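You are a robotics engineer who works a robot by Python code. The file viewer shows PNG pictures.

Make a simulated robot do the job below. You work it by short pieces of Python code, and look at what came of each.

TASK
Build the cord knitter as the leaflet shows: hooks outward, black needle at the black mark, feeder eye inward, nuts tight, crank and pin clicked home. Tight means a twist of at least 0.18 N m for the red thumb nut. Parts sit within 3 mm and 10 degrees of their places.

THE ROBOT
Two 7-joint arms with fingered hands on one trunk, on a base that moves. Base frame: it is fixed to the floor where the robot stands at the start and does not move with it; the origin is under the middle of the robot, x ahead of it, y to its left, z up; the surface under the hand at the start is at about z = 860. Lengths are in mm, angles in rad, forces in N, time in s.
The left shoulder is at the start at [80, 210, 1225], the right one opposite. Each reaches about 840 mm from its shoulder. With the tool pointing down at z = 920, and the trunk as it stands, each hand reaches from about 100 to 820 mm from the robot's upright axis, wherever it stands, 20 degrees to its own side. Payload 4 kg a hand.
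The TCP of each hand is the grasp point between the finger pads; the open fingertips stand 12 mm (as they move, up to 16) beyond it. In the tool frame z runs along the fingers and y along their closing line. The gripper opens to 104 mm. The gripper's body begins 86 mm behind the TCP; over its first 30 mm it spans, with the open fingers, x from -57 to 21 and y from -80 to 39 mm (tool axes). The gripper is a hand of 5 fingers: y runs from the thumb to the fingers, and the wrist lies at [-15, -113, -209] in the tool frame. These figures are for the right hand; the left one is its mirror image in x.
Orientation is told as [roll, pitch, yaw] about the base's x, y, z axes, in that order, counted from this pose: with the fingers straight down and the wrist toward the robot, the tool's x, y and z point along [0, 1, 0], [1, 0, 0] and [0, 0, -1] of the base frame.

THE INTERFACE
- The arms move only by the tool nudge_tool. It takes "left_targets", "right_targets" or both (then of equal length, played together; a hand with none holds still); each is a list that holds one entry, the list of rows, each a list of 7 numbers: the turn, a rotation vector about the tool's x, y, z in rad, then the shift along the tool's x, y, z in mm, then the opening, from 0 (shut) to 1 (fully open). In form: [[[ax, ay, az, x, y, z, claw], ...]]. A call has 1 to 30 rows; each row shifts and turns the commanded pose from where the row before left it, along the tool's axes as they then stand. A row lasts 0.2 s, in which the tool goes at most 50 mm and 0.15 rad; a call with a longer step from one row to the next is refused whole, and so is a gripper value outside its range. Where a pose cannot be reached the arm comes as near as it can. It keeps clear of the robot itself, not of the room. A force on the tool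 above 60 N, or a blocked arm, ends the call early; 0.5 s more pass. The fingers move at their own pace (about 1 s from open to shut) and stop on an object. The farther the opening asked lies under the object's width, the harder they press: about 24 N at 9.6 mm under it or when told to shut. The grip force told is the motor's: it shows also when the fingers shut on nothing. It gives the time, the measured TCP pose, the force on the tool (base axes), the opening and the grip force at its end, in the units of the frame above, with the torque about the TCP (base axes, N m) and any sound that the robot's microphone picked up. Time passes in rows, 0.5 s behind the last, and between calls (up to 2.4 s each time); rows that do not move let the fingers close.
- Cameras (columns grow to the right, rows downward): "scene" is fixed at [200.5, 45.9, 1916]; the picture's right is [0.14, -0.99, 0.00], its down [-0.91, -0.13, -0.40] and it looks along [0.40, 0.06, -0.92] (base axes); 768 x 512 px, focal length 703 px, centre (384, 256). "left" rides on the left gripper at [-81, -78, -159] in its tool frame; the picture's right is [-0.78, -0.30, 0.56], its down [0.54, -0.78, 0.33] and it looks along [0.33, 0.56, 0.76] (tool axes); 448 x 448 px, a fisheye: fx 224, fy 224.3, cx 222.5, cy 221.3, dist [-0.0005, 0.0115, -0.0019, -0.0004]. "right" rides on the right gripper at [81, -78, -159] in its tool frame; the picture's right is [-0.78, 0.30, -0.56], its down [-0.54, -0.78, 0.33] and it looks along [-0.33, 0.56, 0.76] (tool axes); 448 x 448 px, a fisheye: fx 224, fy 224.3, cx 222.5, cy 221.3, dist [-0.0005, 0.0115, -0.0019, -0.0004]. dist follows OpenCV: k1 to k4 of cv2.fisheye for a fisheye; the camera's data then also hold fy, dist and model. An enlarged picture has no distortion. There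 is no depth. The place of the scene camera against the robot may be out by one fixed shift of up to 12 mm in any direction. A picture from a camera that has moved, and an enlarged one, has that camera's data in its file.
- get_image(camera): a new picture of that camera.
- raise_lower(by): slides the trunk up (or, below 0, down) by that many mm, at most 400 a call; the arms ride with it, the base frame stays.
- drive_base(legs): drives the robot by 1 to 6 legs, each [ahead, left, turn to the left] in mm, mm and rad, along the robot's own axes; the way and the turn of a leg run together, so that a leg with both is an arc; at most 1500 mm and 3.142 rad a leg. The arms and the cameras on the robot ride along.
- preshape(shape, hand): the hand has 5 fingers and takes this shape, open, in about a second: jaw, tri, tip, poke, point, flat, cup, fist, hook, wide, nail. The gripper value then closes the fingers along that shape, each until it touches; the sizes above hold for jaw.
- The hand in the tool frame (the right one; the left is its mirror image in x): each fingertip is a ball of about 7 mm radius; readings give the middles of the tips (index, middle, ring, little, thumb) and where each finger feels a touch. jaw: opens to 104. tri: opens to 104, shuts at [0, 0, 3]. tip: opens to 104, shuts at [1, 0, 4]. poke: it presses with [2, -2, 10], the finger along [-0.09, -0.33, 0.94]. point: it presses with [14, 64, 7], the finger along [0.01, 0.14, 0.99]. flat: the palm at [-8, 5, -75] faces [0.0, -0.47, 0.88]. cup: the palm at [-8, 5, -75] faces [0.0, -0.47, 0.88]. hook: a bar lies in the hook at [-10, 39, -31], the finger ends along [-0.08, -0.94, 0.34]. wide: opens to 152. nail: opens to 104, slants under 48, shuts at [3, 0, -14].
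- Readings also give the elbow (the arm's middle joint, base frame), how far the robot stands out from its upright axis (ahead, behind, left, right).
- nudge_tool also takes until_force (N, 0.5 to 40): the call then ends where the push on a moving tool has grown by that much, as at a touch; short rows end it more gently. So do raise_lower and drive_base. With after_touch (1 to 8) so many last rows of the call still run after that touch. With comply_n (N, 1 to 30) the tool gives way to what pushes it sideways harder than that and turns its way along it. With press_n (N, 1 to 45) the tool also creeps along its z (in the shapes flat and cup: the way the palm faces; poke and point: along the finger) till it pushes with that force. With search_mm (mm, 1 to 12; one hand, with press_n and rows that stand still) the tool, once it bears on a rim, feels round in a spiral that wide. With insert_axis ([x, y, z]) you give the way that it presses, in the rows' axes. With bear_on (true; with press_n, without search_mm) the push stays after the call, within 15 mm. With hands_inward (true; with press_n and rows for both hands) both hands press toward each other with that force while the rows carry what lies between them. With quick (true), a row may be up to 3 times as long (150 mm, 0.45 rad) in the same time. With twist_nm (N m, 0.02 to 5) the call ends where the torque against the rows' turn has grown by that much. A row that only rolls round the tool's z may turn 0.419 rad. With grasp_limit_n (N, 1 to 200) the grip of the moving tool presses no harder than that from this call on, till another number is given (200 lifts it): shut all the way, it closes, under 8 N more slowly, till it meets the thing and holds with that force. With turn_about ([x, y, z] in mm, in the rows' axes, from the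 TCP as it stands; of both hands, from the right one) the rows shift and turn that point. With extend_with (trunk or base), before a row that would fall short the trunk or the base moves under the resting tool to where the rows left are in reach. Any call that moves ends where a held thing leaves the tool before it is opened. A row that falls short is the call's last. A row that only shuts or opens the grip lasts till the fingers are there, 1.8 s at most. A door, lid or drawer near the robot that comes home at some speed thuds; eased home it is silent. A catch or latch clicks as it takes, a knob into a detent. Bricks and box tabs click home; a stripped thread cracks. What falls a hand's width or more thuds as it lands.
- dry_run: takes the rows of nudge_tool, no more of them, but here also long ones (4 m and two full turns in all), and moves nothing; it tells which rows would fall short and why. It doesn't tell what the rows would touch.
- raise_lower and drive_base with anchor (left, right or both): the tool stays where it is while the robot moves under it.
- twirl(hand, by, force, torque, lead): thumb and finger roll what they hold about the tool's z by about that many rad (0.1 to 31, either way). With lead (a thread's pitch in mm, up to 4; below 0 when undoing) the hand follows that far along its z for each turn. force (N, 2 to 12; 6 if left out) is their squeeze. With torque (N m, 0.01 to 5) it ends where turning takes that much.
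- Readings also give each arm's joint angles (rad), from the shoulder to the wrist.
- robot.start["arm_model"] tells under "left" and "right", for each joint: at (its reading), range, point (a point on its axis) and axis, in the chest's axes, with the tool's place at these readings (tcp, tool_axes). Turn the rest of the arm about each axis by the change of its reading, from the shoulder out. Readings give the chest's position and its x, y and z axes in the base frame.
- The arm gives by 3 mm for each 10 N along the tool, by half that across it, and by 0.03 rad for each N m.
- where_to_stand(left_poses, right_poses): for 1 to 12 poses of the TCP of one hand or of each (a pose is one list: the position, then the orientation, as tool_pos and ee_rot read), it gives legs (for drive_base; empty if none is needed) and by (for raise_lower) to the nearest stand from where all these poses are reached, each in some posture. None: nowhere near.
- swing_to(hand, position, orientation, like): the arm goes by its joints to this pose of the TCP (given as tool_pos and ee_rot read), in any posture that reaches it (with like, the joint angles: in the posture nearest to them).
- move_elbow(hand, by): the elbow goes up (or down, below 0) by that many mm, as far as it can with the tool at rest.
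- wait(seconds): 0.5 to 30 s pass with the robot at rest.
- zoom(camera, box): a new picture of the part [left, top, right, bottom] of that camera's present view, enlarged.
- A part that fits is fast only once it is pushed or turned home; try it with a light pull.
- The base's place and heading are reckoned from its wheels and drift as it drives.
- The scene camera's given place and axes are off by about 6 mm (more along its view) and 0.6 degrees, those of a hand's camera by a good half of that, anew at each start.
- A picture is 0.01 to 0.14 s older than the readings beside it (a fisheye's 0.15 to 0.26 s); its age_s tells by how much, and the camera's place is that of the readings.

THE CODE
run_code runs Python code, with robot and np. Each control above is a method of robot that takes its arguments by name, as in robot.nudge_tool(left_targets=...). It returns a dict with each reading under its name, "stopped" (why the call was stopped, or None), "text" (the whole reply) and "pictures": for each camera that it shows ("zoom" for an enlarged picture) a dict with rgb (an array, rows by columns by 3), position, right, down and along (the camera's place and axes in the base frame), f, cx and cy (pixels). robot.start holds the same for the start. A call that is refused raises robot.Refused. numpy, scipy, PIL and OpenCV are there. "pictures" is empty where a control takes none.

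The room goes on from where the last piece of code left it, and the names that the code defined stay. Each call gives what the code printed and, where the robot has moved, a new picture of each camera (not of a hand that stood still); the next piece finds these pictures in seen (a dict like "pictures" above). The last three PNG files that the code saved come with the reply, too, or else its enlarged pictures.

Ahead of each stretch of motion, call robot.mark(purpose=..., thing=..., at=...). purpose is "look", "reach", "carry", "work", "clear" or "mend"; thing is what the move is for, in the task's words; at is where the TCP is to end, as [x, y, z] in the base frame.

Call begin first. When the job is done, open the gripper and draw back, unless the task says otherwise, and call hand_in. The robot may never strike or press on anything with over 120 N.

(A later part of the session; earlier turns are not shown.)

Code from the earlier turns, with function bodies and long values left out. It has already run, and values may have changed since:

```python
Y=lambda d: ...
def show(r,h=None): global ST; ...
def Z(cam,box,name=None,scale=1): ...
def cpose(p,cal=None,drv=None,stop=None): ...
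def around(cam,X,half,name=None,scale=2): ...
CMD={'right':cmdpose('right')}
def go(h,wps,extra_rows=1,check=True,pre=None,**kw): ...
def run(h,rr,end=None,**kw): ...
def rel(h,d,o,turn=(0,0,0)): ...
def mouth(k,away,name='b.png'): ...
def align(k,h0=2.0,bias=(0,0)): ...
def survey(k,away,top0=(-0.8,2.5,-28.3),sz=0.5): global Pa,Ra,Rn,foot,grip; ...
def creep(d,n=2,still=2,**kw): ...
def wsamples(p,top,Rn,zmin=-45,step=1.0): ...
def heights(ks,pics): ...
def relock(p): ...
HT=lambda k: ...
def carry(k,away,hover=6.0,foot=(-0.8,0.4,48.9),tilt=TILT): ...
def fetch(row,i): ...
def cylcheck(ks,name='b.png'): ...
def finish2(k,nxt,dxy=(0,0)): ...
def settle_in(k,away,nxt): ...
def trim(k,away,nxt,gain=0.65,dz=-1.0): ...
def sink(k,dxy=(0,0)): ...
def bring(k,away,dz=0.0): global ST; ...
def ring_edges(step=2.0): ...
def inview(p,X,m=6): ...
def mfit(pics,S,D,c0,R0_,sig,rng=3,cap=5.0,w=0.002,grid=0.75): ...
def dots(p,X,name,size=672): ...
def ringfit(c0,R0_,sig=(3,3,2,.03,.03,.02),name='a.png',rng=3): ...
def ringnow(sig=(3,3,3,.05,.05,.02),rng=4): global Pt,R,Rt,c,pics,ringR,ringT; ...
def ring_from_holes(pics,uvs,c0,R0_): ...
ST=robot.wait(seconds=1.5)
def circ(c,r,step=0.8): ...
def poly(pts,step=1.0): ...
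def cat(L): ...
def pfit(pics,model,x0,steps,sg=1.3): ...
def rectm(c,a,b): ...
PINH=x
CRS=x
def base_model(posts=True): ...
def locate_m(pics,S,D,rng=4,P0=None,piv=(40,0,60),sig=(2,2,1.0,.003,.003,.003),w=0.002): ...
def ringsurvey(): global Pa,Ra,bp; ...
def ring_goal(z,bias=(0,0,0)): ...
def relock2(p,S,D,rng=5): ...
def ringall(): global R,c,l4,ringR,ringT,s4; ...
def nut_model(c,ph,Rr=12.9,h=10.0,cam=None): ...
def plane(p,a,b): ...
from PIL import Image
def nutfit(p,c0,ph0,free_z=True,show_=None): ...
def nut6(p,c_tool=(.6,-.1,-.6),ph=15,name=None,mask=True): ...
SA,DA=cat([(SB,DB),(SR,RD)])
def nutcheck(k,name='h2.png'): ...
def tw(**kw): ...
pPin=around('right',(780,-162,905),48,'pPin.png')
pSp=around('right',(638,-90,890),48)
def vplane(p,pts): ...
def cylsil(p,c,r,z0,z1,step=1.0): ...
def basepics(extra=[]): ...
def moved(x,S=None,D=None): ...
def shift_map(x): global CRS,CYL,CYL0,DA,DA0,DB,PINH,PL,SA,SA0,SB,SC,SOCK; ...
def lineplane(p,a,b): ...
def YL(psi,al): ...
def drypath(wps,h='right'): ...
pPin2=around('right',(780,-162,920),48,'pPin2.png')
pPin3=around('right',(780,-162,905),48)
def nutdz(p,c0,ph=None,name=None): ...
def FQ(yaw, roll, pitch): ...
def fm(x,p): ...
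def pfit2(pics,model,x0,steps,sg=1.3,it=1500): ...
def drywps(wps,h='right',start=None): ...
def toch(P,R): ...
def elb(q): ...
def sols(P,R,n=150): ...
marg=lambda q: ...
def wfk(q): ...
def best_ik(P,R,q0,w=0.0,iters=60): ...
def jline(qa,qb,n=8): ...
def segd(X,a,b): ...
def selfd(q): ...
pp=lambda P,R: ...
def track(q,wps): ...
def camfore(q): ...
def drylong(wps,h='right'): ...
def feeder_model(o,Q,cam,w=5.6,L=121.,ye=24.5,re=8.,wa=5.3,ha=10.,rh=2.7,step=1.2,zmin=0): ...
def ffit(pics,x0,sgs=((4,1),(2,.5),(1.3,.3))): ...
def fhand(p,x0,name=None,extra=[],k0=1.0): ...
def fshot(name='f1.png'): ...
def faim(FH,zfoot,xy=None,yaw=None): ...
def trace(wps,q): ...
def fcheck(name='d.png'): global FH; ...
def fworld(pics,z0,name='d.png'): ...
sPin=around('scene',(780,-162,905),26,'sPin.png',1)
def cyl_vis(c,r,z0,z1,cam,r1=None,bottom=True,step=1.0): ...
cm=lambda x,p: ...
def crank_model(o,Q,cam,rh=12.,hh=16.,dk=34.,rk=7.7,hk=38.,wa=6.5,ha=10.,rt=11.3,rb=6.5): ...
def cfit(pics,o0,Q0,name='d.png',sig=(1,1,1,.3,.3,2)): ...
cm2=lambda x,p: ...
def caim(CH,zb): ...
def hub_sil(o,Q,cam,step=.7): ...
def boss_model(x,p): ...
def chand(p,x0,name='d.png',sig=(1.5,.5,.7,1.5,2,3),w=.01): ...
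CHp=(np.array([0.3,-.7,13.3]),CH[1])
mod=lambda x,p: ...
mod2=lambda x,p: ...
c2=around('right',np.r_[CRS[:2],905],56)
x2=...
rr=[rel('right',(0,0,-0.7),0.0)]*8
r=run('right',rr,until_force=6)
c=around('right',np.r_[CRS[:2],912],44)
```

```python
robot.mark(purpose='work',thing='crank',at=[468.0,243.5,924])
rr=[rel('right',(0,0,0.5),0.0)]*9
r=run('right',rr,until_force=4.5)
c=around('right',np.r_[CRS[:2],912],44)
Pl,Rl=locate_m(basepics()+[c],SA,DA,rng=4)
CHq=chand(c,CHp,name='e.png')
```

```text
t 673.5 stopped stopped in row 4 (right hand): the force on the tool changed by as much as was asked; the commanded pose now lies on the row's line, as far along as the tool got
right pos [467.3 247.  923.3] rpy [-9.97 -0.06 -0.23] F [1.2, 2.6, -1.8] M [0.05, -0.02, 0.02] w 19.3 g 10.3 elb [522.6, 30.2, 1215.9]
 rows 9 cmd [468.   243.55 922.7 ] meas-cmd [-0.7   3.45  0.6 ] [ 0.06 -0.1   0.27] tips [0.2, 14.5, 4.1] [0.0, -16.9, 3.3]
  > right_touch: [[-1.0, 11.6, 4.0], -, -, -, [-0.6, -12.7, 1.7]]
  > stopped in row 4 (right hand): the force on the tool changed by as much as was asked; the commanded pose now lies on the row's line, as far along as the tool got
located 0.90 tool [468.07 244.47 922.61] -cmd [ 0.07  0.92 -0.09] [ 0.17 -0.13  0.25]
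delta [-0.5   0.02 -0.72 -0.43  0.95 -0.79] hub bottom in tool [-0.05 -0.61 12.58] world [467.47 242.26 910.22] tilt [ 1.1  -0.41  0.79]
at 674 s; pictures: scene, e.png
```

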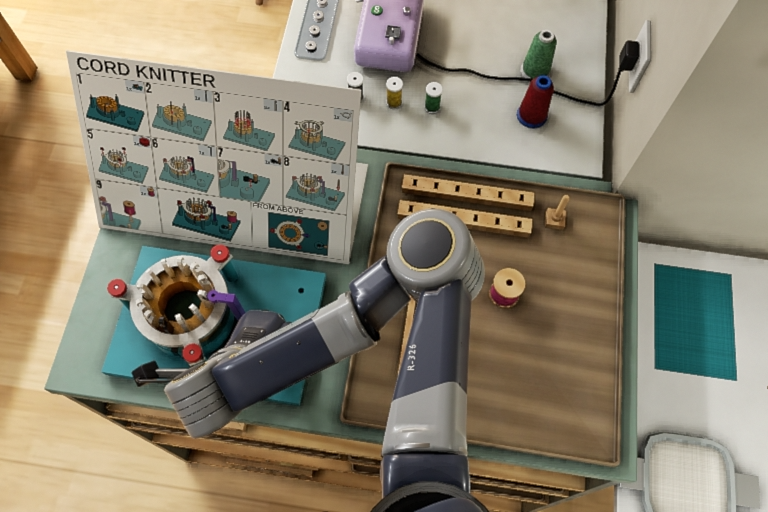

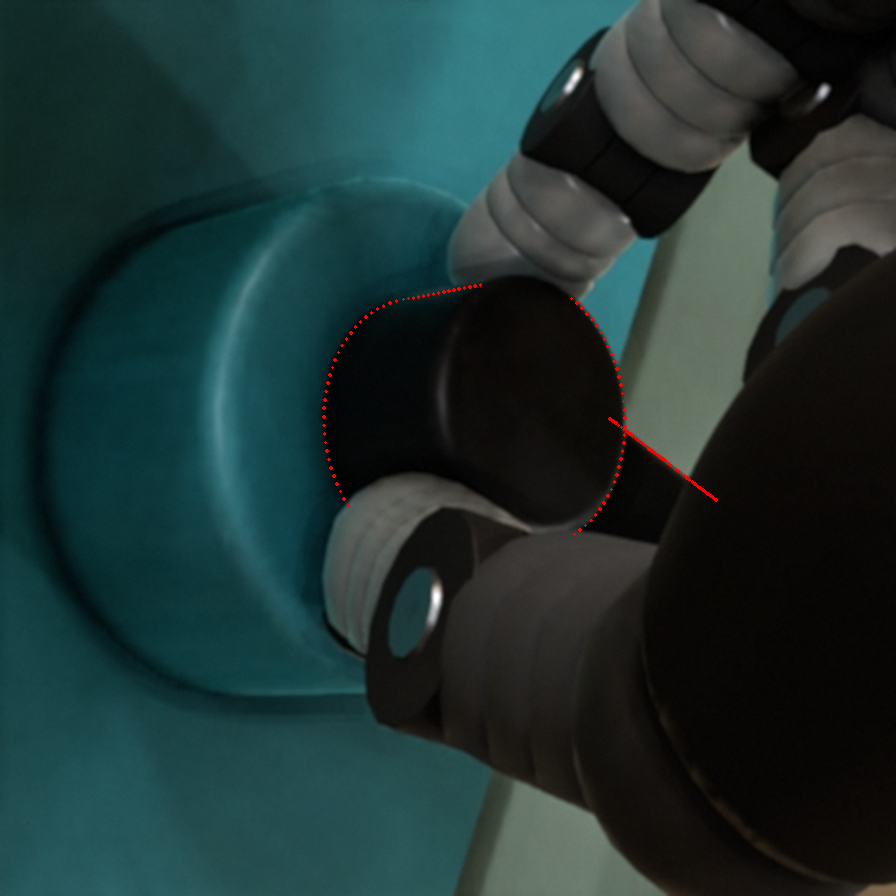

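```python
r=robot.wait(seconds=1.0); show(r,'right'); print([l for l in r['text'].split('\n') if 'mean' in l or 'heard' in l])
a=Z('scene',[215,150,295,210],'a.png',2); b=Z('scene',[280,158,356,214],'b.png',2); c_=Z('scene',[92,180,252,250],'c.png',2)
```

```text
t 674.5 stopped None
right pos [467.3 246.9 923.3] rpy [-9.97 -0.11 -0.23] F [1.0, 3.6, -3.1] M [0.01, -0.03, 0.02] w 19.3 g 9.9 elb [522.6, 30.2, 1215.9]
['left_mean force: [-0.02, 0.03, -0.04]', 'right_mean force: [0.26, 3.01, -2.02]']
at 675 s; pictures: scene, a.png, b.png, c.png
```

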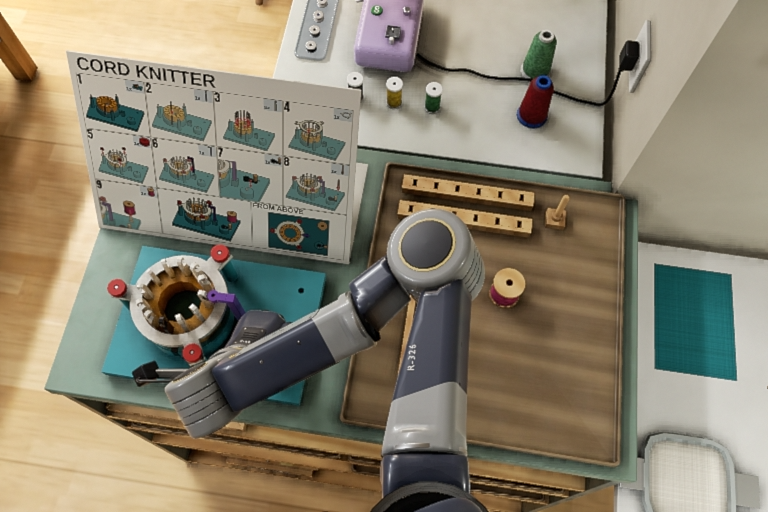

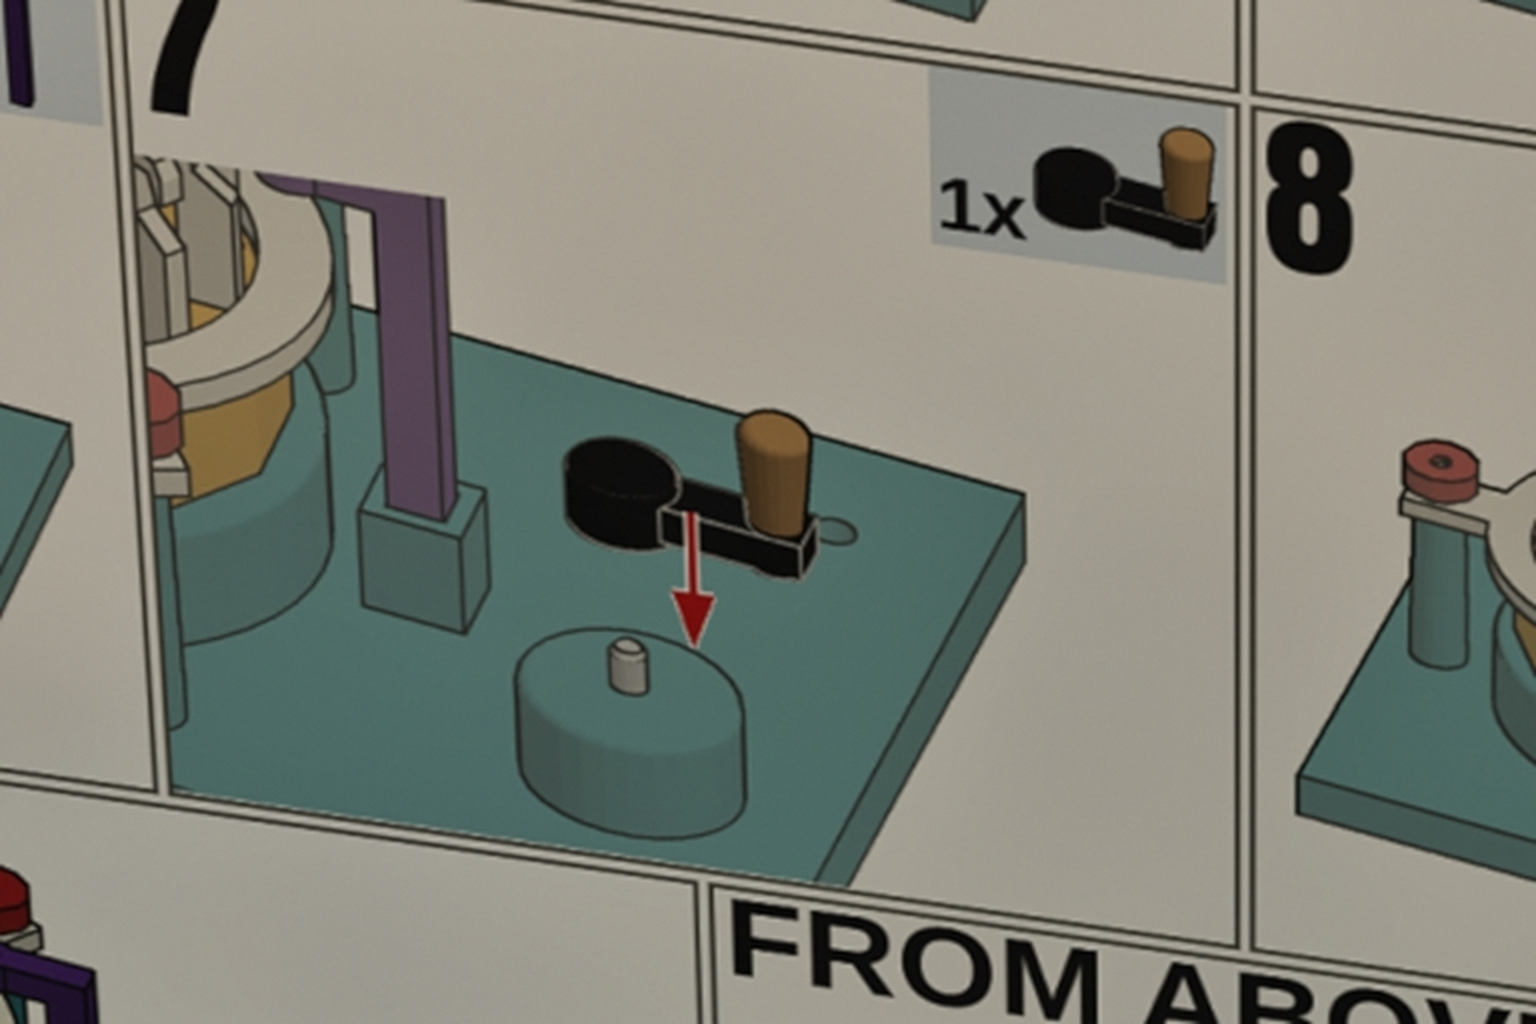

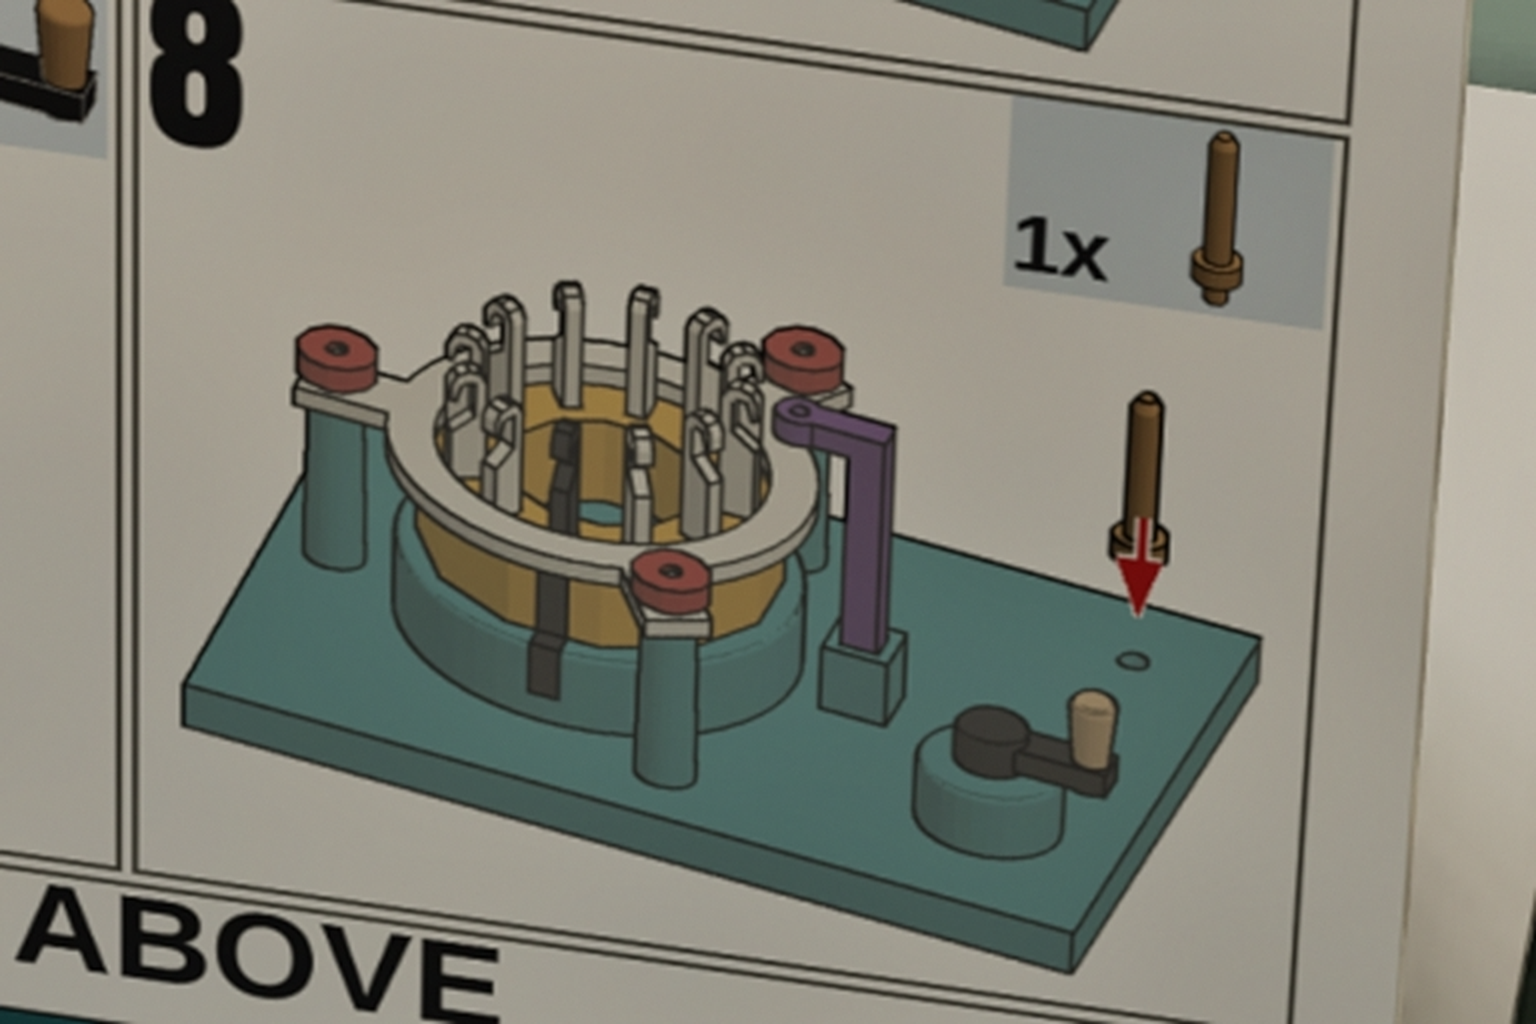

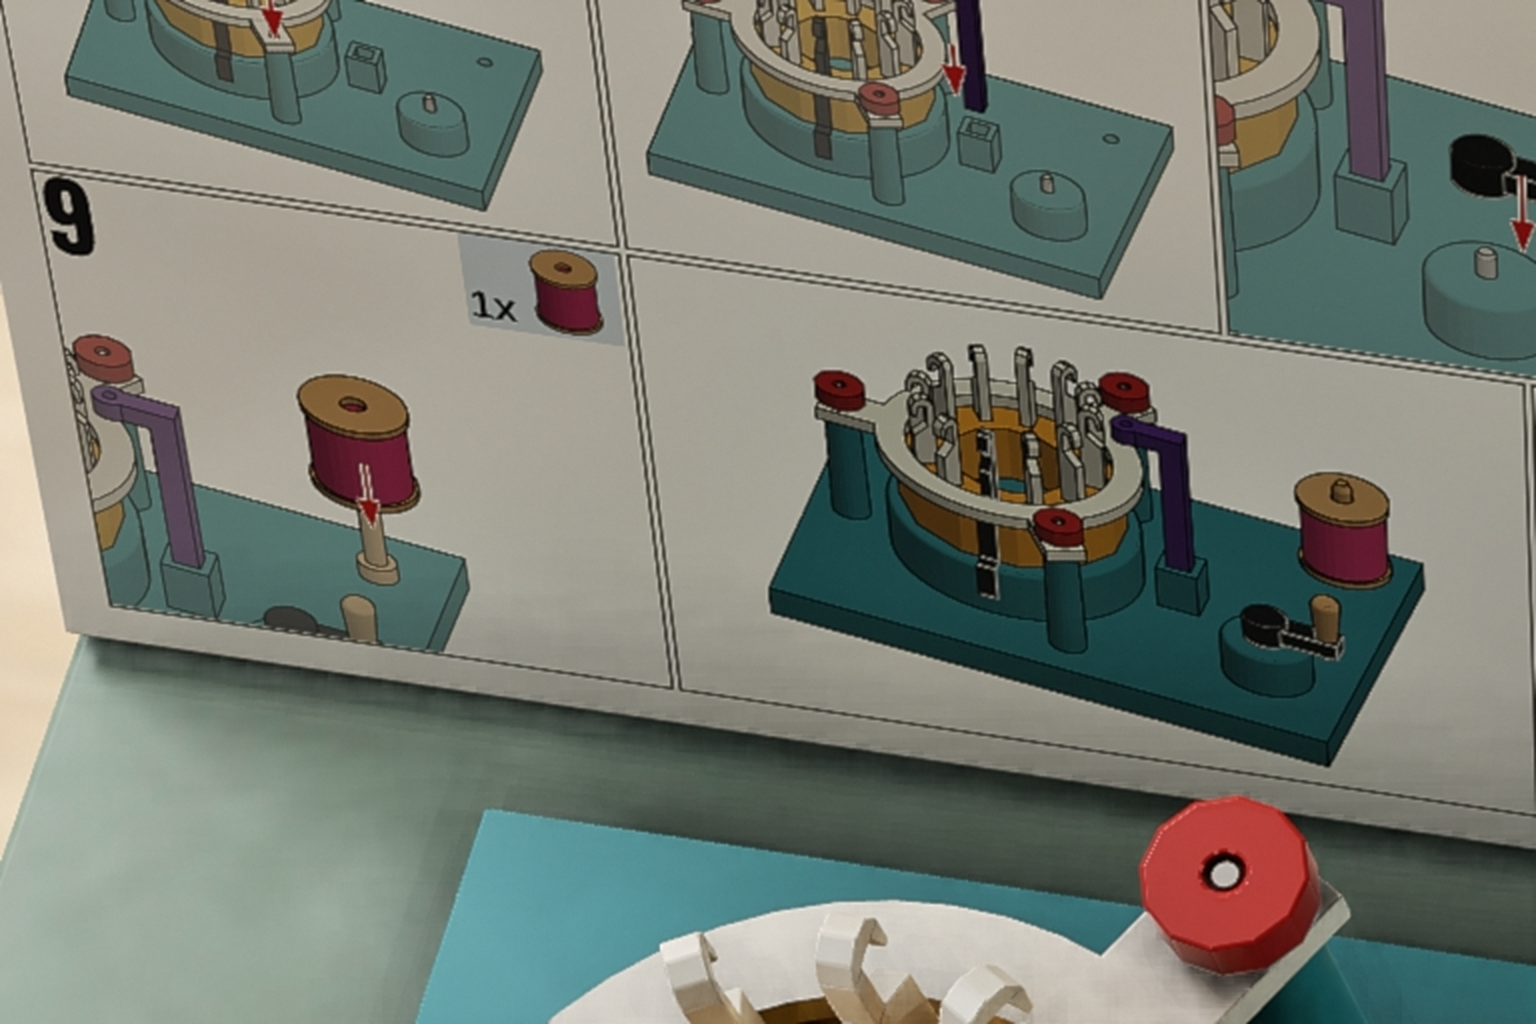

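```python
r=creep((0,0.8,0.4),n=2,still=4)
c=around('right',np.r_[CRS[:2],912],44)
```

```text
t 675.8 stopped None
right pos [467.2 247.2 923.3] rpy [-9.97 -0.11 -0.23] F [0.6, 2.5, -3.0] M [0.0, -0.03, 0.01] w 19.3 g 10.1 elb [522.6, 30.2, 1215.9]
 rows 6 cmd [468.   244.35 923.1 ] meas-cmd [-0.8   2.85  0.2 ] [ 0.06 -0.15  0.27] tips [0.2, 14.5, 4.1] [0.0, -16.9, 3.3]
  > right_mean force: [0.5, 2.22, -2.12]
  > right_touch: [[-1.4, 11.5, 3.9], -, -, -, [-1.5, -11.9, 2.0]]
at 676 s; pictures: scene, 1625_zoom.png
```

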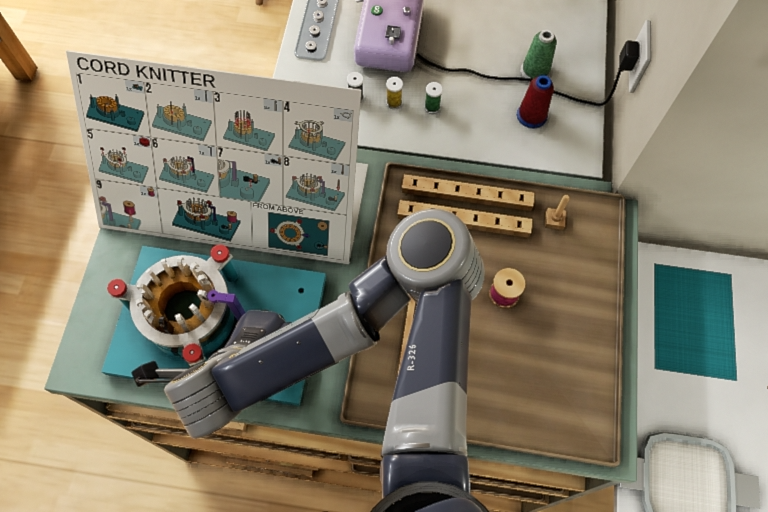

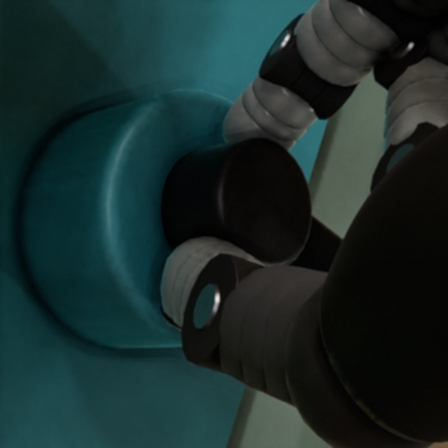

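```python
r=creep((0.2,1.5,0.5),n=2,still=4)
c=around('right',np.r_[CRS[:2],912],44)
```

```text
t 677.1 stopped None
right pos [468.9 245.8 922.9] rpy [-9.97 -0.11 -0.4 ] F [0.8, -0.6, -1.6] M [0.01, -0.01, -0.01] w 19.3 g 9.8 elb [517.3, 31.4, 1216.9]
 rows 6 cmd [468.2  245.85 923.6 ] meas-cmd [ 0.7  -0.05 -0.7 ] [ 0.06 -0.15  0.1 ] tips [0.2, 14.5, 4.1] [-1.3, -17.0, 2.5]
  > right_mean force: [0.57, 0.21, -1.84]
  > right_touch: [[-1.3, 11.1, 2.5], -, -, -, [-2.0, -12.1, 2.2]]
at 677 s; pictures: scene, 1629_zoom.png
```

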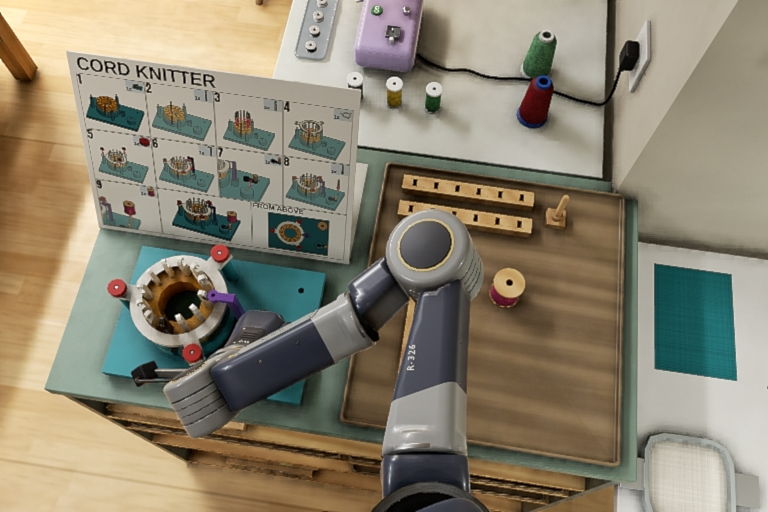

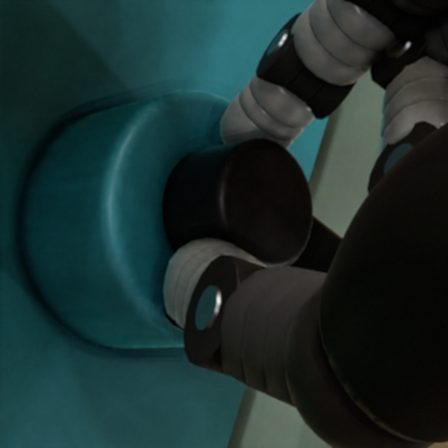

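```python
ims=[]
for p in [pPin,pPin2,pPin3,sPin]:
    print(p['cam'],p['stop'],cpose(p)[0],p['f'],p['rgb'].shape)
    im=Image.fromarray(p['rgb']); w,h=im.size; ims.append(np.array(im.resize((int(w*448/h),448))))
Image.fromarray(np.hstack(ims)).save('a.png')
```

```text
right 376.9 [ 644.05 -177.12 1052.55] 884.1 (448, 448, 3)
right 502.8 [ 629.55 -186.28  994.73] 961.8 (448, 448, 3)
right 518.4 [ 685.44 -165.12 1034.65] 886.1 (448, 448, 3)
scene 651.9 [ 212.14   46.04 1913.56] 6925.3 (512, 768, 3)
at 677 s; pictures: none, as the robot has not moved
```

```python
sPin2=around('scene',(781,-162,915),30)
def pin_model(x,p):
    # x: cx,cy,r,ztop,zcollar_top,rc,zblock
    cam=cpose(p)[0]
    L=[cyl_vis(x[:2],x[2],x[4],x[3]-4,cam,step=.8),circ(np.r_[x[:2],x[3]],x[2]*.45,.6),cyl_vis(x[:2],x[5],x[6],x[4],cam,step=.8)]
    return cat(L)
x0=np.array([781.5,-161.8,4.5,948.3,892,8,887])
pics=[pPin,pPin2,pPin3,sPin2]
def sheet(pics,mod,x,name,H=600):
    ims=[dots(p,mod(x,p)[0],None,H if p['cam']!='scene' else int(H*1.5)) for p in pics]
    ims=[np.array(Image.fromarray(i).resize((int(i.shape[1]*H/i.shape[0]),H))) for i in ims]
    Image.fromarray(np.hstack(ims)).save(name)
sheet(pics[:3],pin_model,x0,'a.png'); sheet(pics[3:],pin_model,x0,'b.png',900)
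```

```text
at 677 s; pictures: a.png, b.png
```

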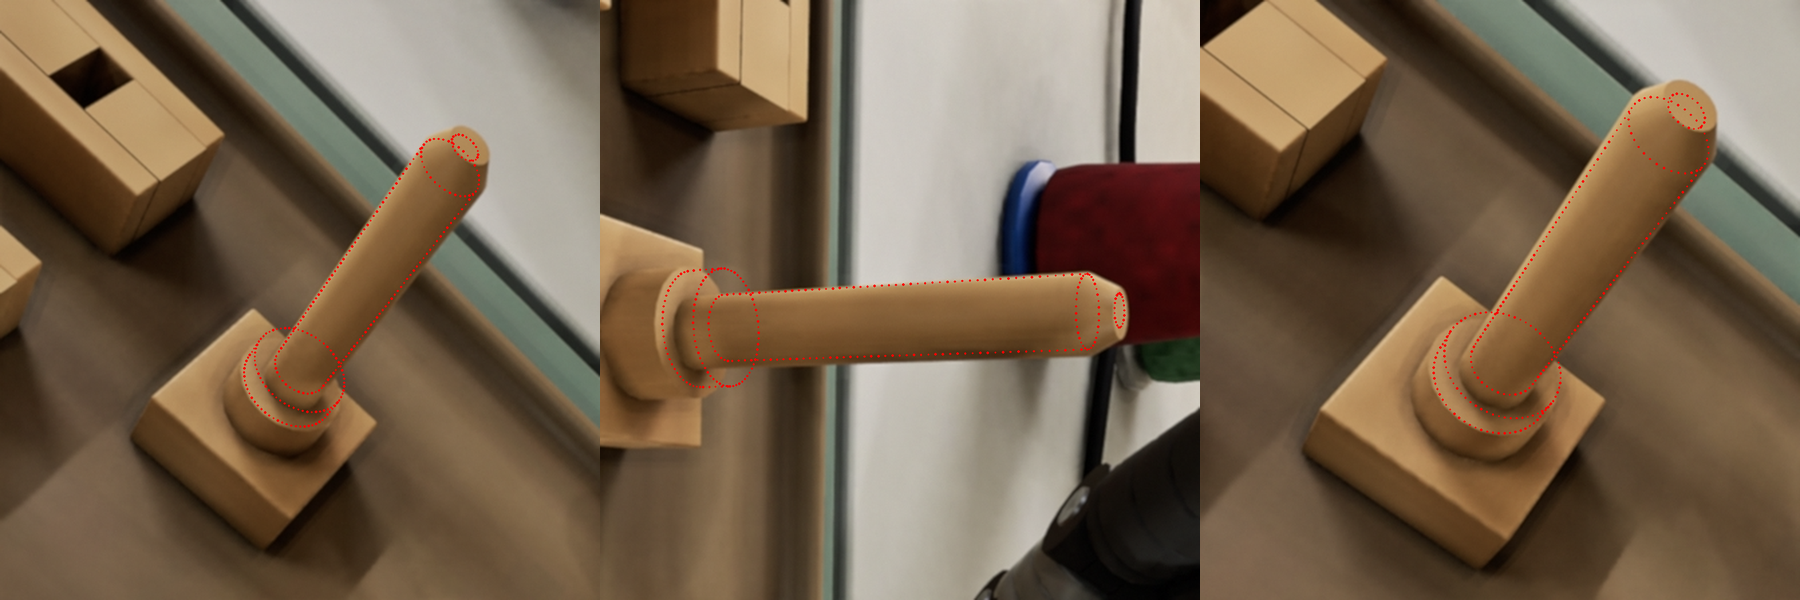

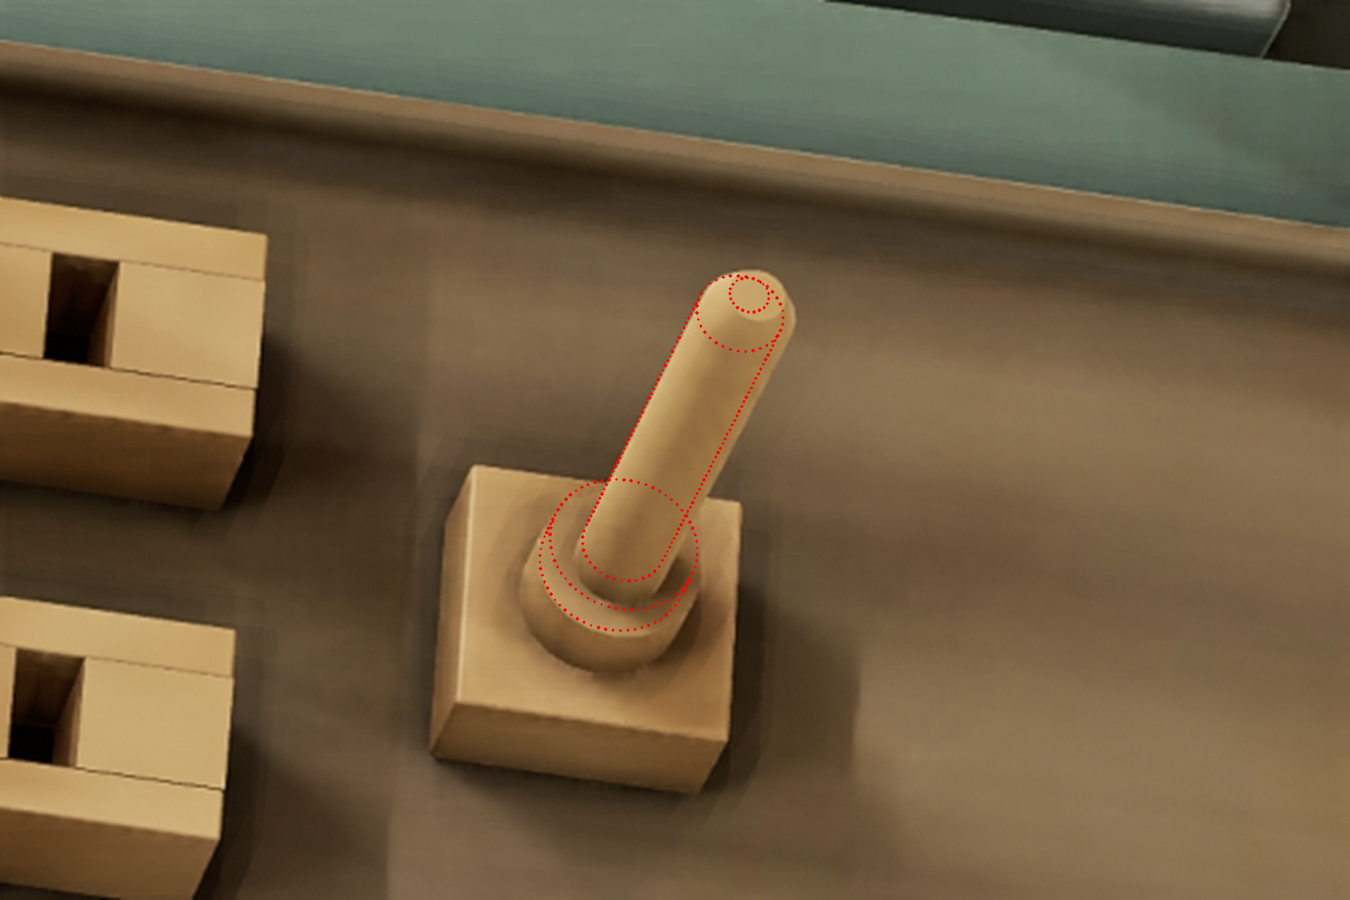

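```python
def pin_model(x,p):
    cam=cpose(p)[0]
    L=[cyl_vis(x[:2],x[2],x[4],x[3]-4,cam,step=.8),circ(np.r_[x[:2],x[3]],x[2]*.6,.6),cyl_vis(x[:2],x[5],x[6],x[4],cam,step=.8)]
    return cat(L)
x=np.array([781.5,-162.1,5,948.3,887,9,879])
for sg in (4,2,1.3): x,sc=pfit2(pics,pin_model,x,np.array([.7,.7,.3,1,1,.3,1])*sg/3,sg); print(x,sc)
PIN=x.copy()
sheet(pics[:3],pin_model,x,'a.png')
for p in pics:
    m=lambda y,p:pin_model(np.r_[y,PIN[2:]],p)
    y,sc=pfit2([p],m,PIN[:2],[.5,.5],1.5); print(y,sc)
sSp=around('scene',(637.7,-89.8,895),32)
print(pSp['stop'],cpose(pSp)[0])
def spool_model(x,p):
    # cx,cy,rf,ztop,rthread,rhole
    cam=cpose(p)[0]
    return cat([cyl_vis(x[:2],x[2],x[3]-3,x[3],cam,step=1.2),circ(np.r_[x[:2],x[3]],x[5],.7)])
xs=np.array([637.7,-89.8,24,915.1,21,6])
for sg in (4,2,1.3): xs,sc=pfit2([pSp,sSp],spool_model,xs,np.array([.7,.7,.5,1,.3,.3])*sg/3,sg); print(xs,sc)
sheet([pSp,sSp],spool_model,xs,'b.png')
```

```text
[ 780.98 -162.02    5.1   949.55  886.8     8.66  877.75] 2.920023202318491
[ 780.99 -162.07    5.03  949.62  887.44    8.66  877.72] 3.7967187882851547
[ 780.7  -162.06    5.03  949.96  888.87    8.91  878.51] 4.249425899362038
[ 780.44 -162.19] 1.1236641893302732
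[ 780.69 -162.34] 1.019292042197918
[ 780.9  -161.77] 1.1330123217699033
[ 780.69 -162.14] 1.255303920839629
376.9 [ 644.05 -177.12 1052.55]
[636.89 -89.63  23.9  916.34  21.35   5.68] 2.4456044848050142
[636.93 -89.64  23.94 916.18  21.48   5.68] 3.1947055117516356
[636.93 -89.64  23.94 916.18  21.55   5.7 ] 3.5960825309462843
at 677 s; pictures: a.png, b.png
```

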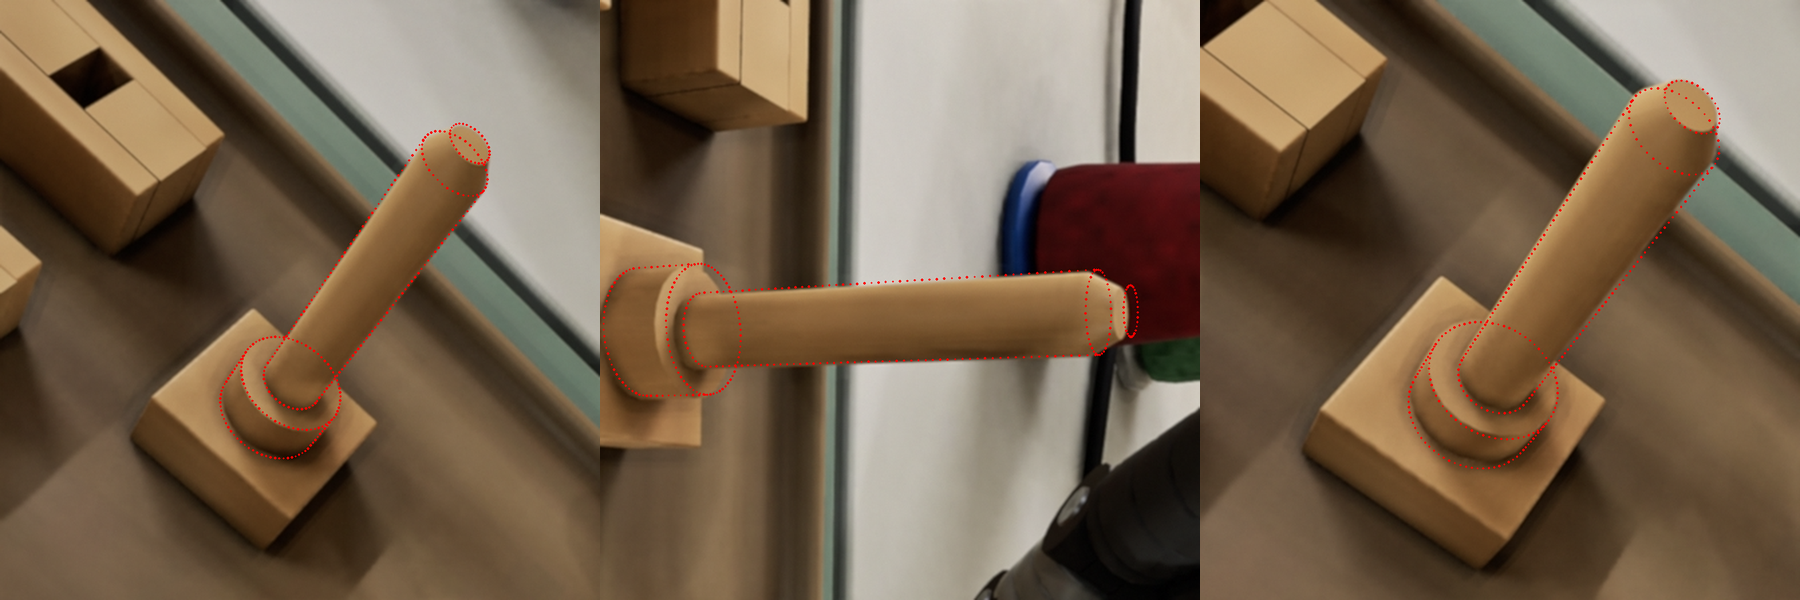

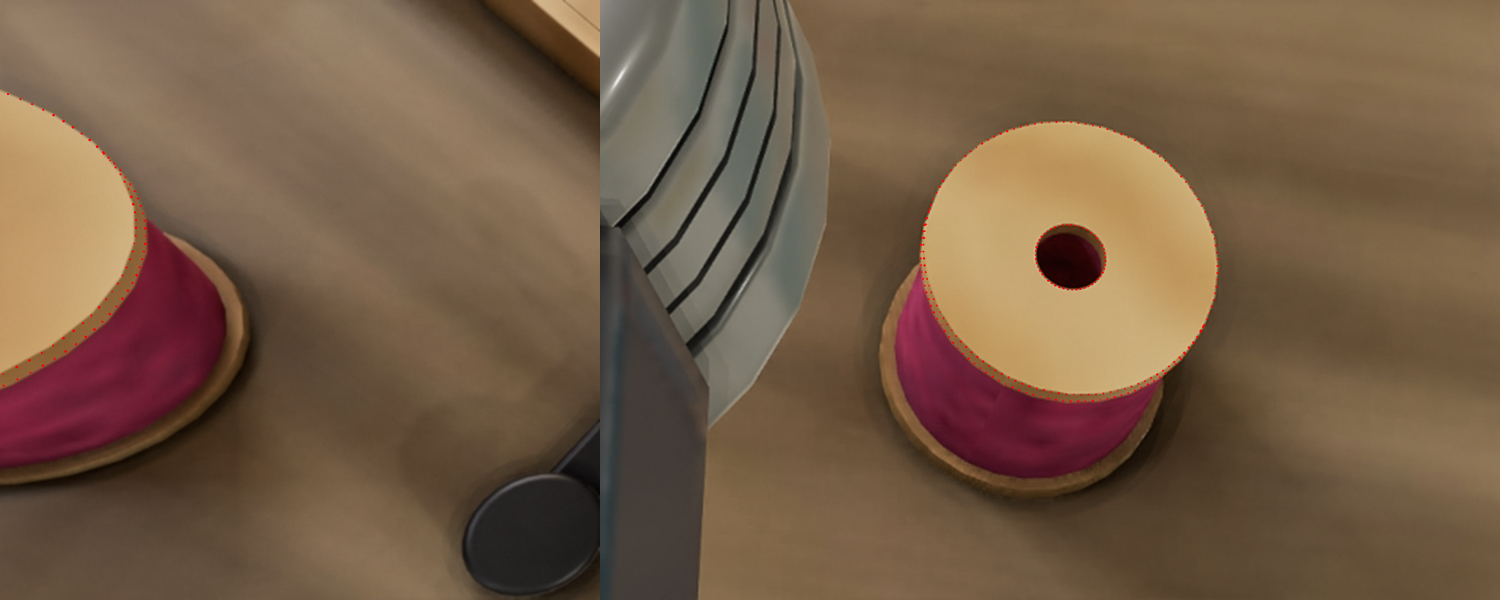

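```python
SPL=xs.copy()
C0,R0c=CMD['right']
q0=np.array(ST['right_joint angles'])
for yaw1,yaw2 in ((0,0),(0,20),(10,30),(-10,10),(15,15)):
    wps=[(C0+[0,0,45],R0c,.42),((600,70,1010),YL(yaw1/2,5),.4),((775,-155,985),Y(yaw1),.33),((780.7,-162.1,937.5),Y(yaw1),.33),((780.7,-162.1,975),Y(yaw1),0),((600,170,990),Y(yaw2),0),((588.15,228.17,975),Y(yaw2),0),((588.15,228.17,939),Y(yaw2),0)]
    print(yaw1,yaw2,end=' '); drywps(wps)
    E,F,q=trace(wps,q0); print('   q end',q,'elbow z min',E[:,2].min())
    E,F,q=trace(wps[:4],q0); print('   q pin',q,E[-1])
```

```text
0 0 27 every row is in reach
   q end [ 0.74  1.52 -1.82  1.81  0.81 -1.42  1.75] elbow z min 1201.705681923944
   q pin [ 1.47  1.47 -1.71  1.11  1.39 -0.77  0.25] [ 379.6  -248.26 1197.82]
0 20 27 every row is in reach
   q end [ 0.89  1.5  -1.81  1.86  0.78 -1.17  1.38] elbow z min 1198.8001998858203
   q pin [ 1.47  1.47 -1.71  1.11  1.39 -0.77  0.25] [ 379.6  -248.26 1197.82]
10 30 27 every row is in reach
   q end [ 0.95  1.49 -1.81  1.86  0.83 -1.03  1.16] elbow z min 1189.5159736765033
   q pin [ 1.47  1.44 -1.66  1.04  1.57 -0.78 -0.1 ] [ 378.27 -247.94 1188.51]
-10 10 27 every row is in reach
   q end [ 0.82  1.5  -1.81  1.85  0.77 -1.3   1.57] elbow z min 1205.277195171241
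   q pin [ 1.45  1.49 -1.75  1.15  1.23 -0.8   0.58] [ 384.77 -245.52 1204.31]
15 15 27 every row is in reach
   q end [ 0.85  1.52 -1.83  1.86  0.79 -1.22  1.49] elbow z min 1187.6669985871338
   q pin [ 1.46  1.43 -1.63  1.    1.64 -0.81 -0.26] [ 379.35 -246.51 1183.65]
at 677 s; pictures: scene
```

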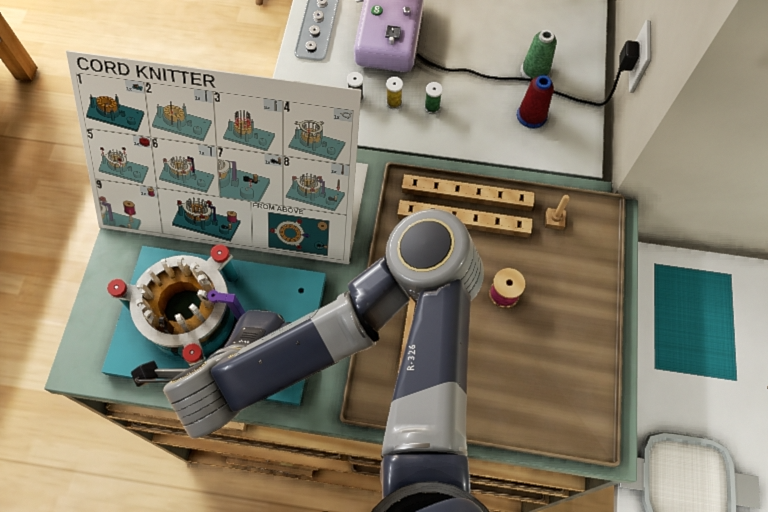

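```python
C0,R0c=CMD['right']
robot.mark(purpose='clear',thing='crank',at=[470,245,975])
r=go('right',[(C0+[0,0,25],R0c,.38),(C0+[2,-1,52],R0c,.38)],pre=[.3,.38,.38],vmax=25,extra_rows=0)
```

```text
t 680.0 stopped None
right pos [468.5 246.  975.7] rpy [-9.97  0.   -0.4 ] F [0.1, 0.5, -0.1] M [0.04, -0.01, 0.02] w 39.6 g 0.1 elb [512.9, 29.9, 1277.3]
 rows 7 cmd [470.2  244.85 975.6 ] meas-cmd [-1.7   1.15  0.1 ] [ 0.06 -0.04  0.1 ] tips [0.2, 26.0, 4.2] [0.1, -27.9, 3.3]
at 680 s; pictures: scene, right
```

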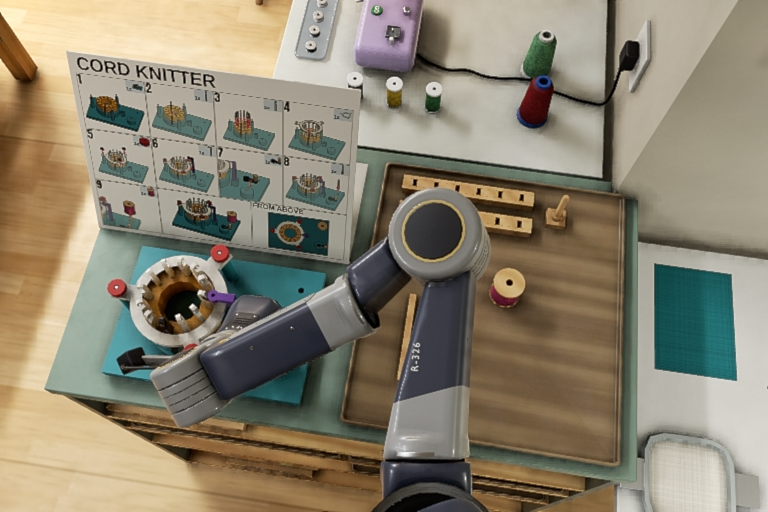

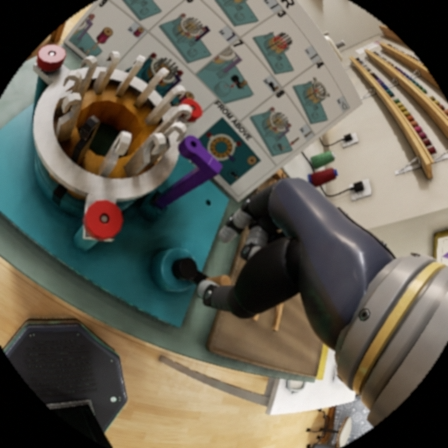

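```python
pCr=around('right',np.r_[CRS[:2],915],32,'a.png'); pHole=around('right',np.r_[PINH[:2],880.5],25)
Pl,Rl=locate_m(basepics()+[pCr],SA,DA,rng=4)
robot.mark(purpose='reach',thing='pin',at=[780.7,-162.1,968])
r=go('right',[((520,160,995),YL(0,7),.36),((745,-120,990),Y(0),.33),((780.7,-162.1,968),Y(0),.33)],extra_rows=2)
pa=around('right',(780.7,-162.1,925),50)
_=dots(pa,pin_model(PIN,pa)[0],'d.png',896)
```

```text
located 0.96 tool [471.37 245.2  974.48] -cmd [ 1.17  0.35 -1.12] [0.14 0.25 0.22]
t 683.9 stopped None
right pos [ 781.5 -162.2  967.5] rpy [-0.11  0.06  0.11] F [-1.1, 0.3, -0.6] M [-0.01, -0.01, -0.02] w 35.7 g 0.1 elb [377.3, -251.4, 1212.6]
 rows 16 cmd [ 780.7 -162.1  968. ] meas-cmd [ 0.8 -0.1 -0.5] [-0.11  0.06  0.11] tips [-0.3, 23.6, 3.8] [-0.3, -25.1, 3.2]
  > right_mean force: [0.29, 0.09, 0.07]
at 684 s; pictures: scene, right, a.png, d.png
```

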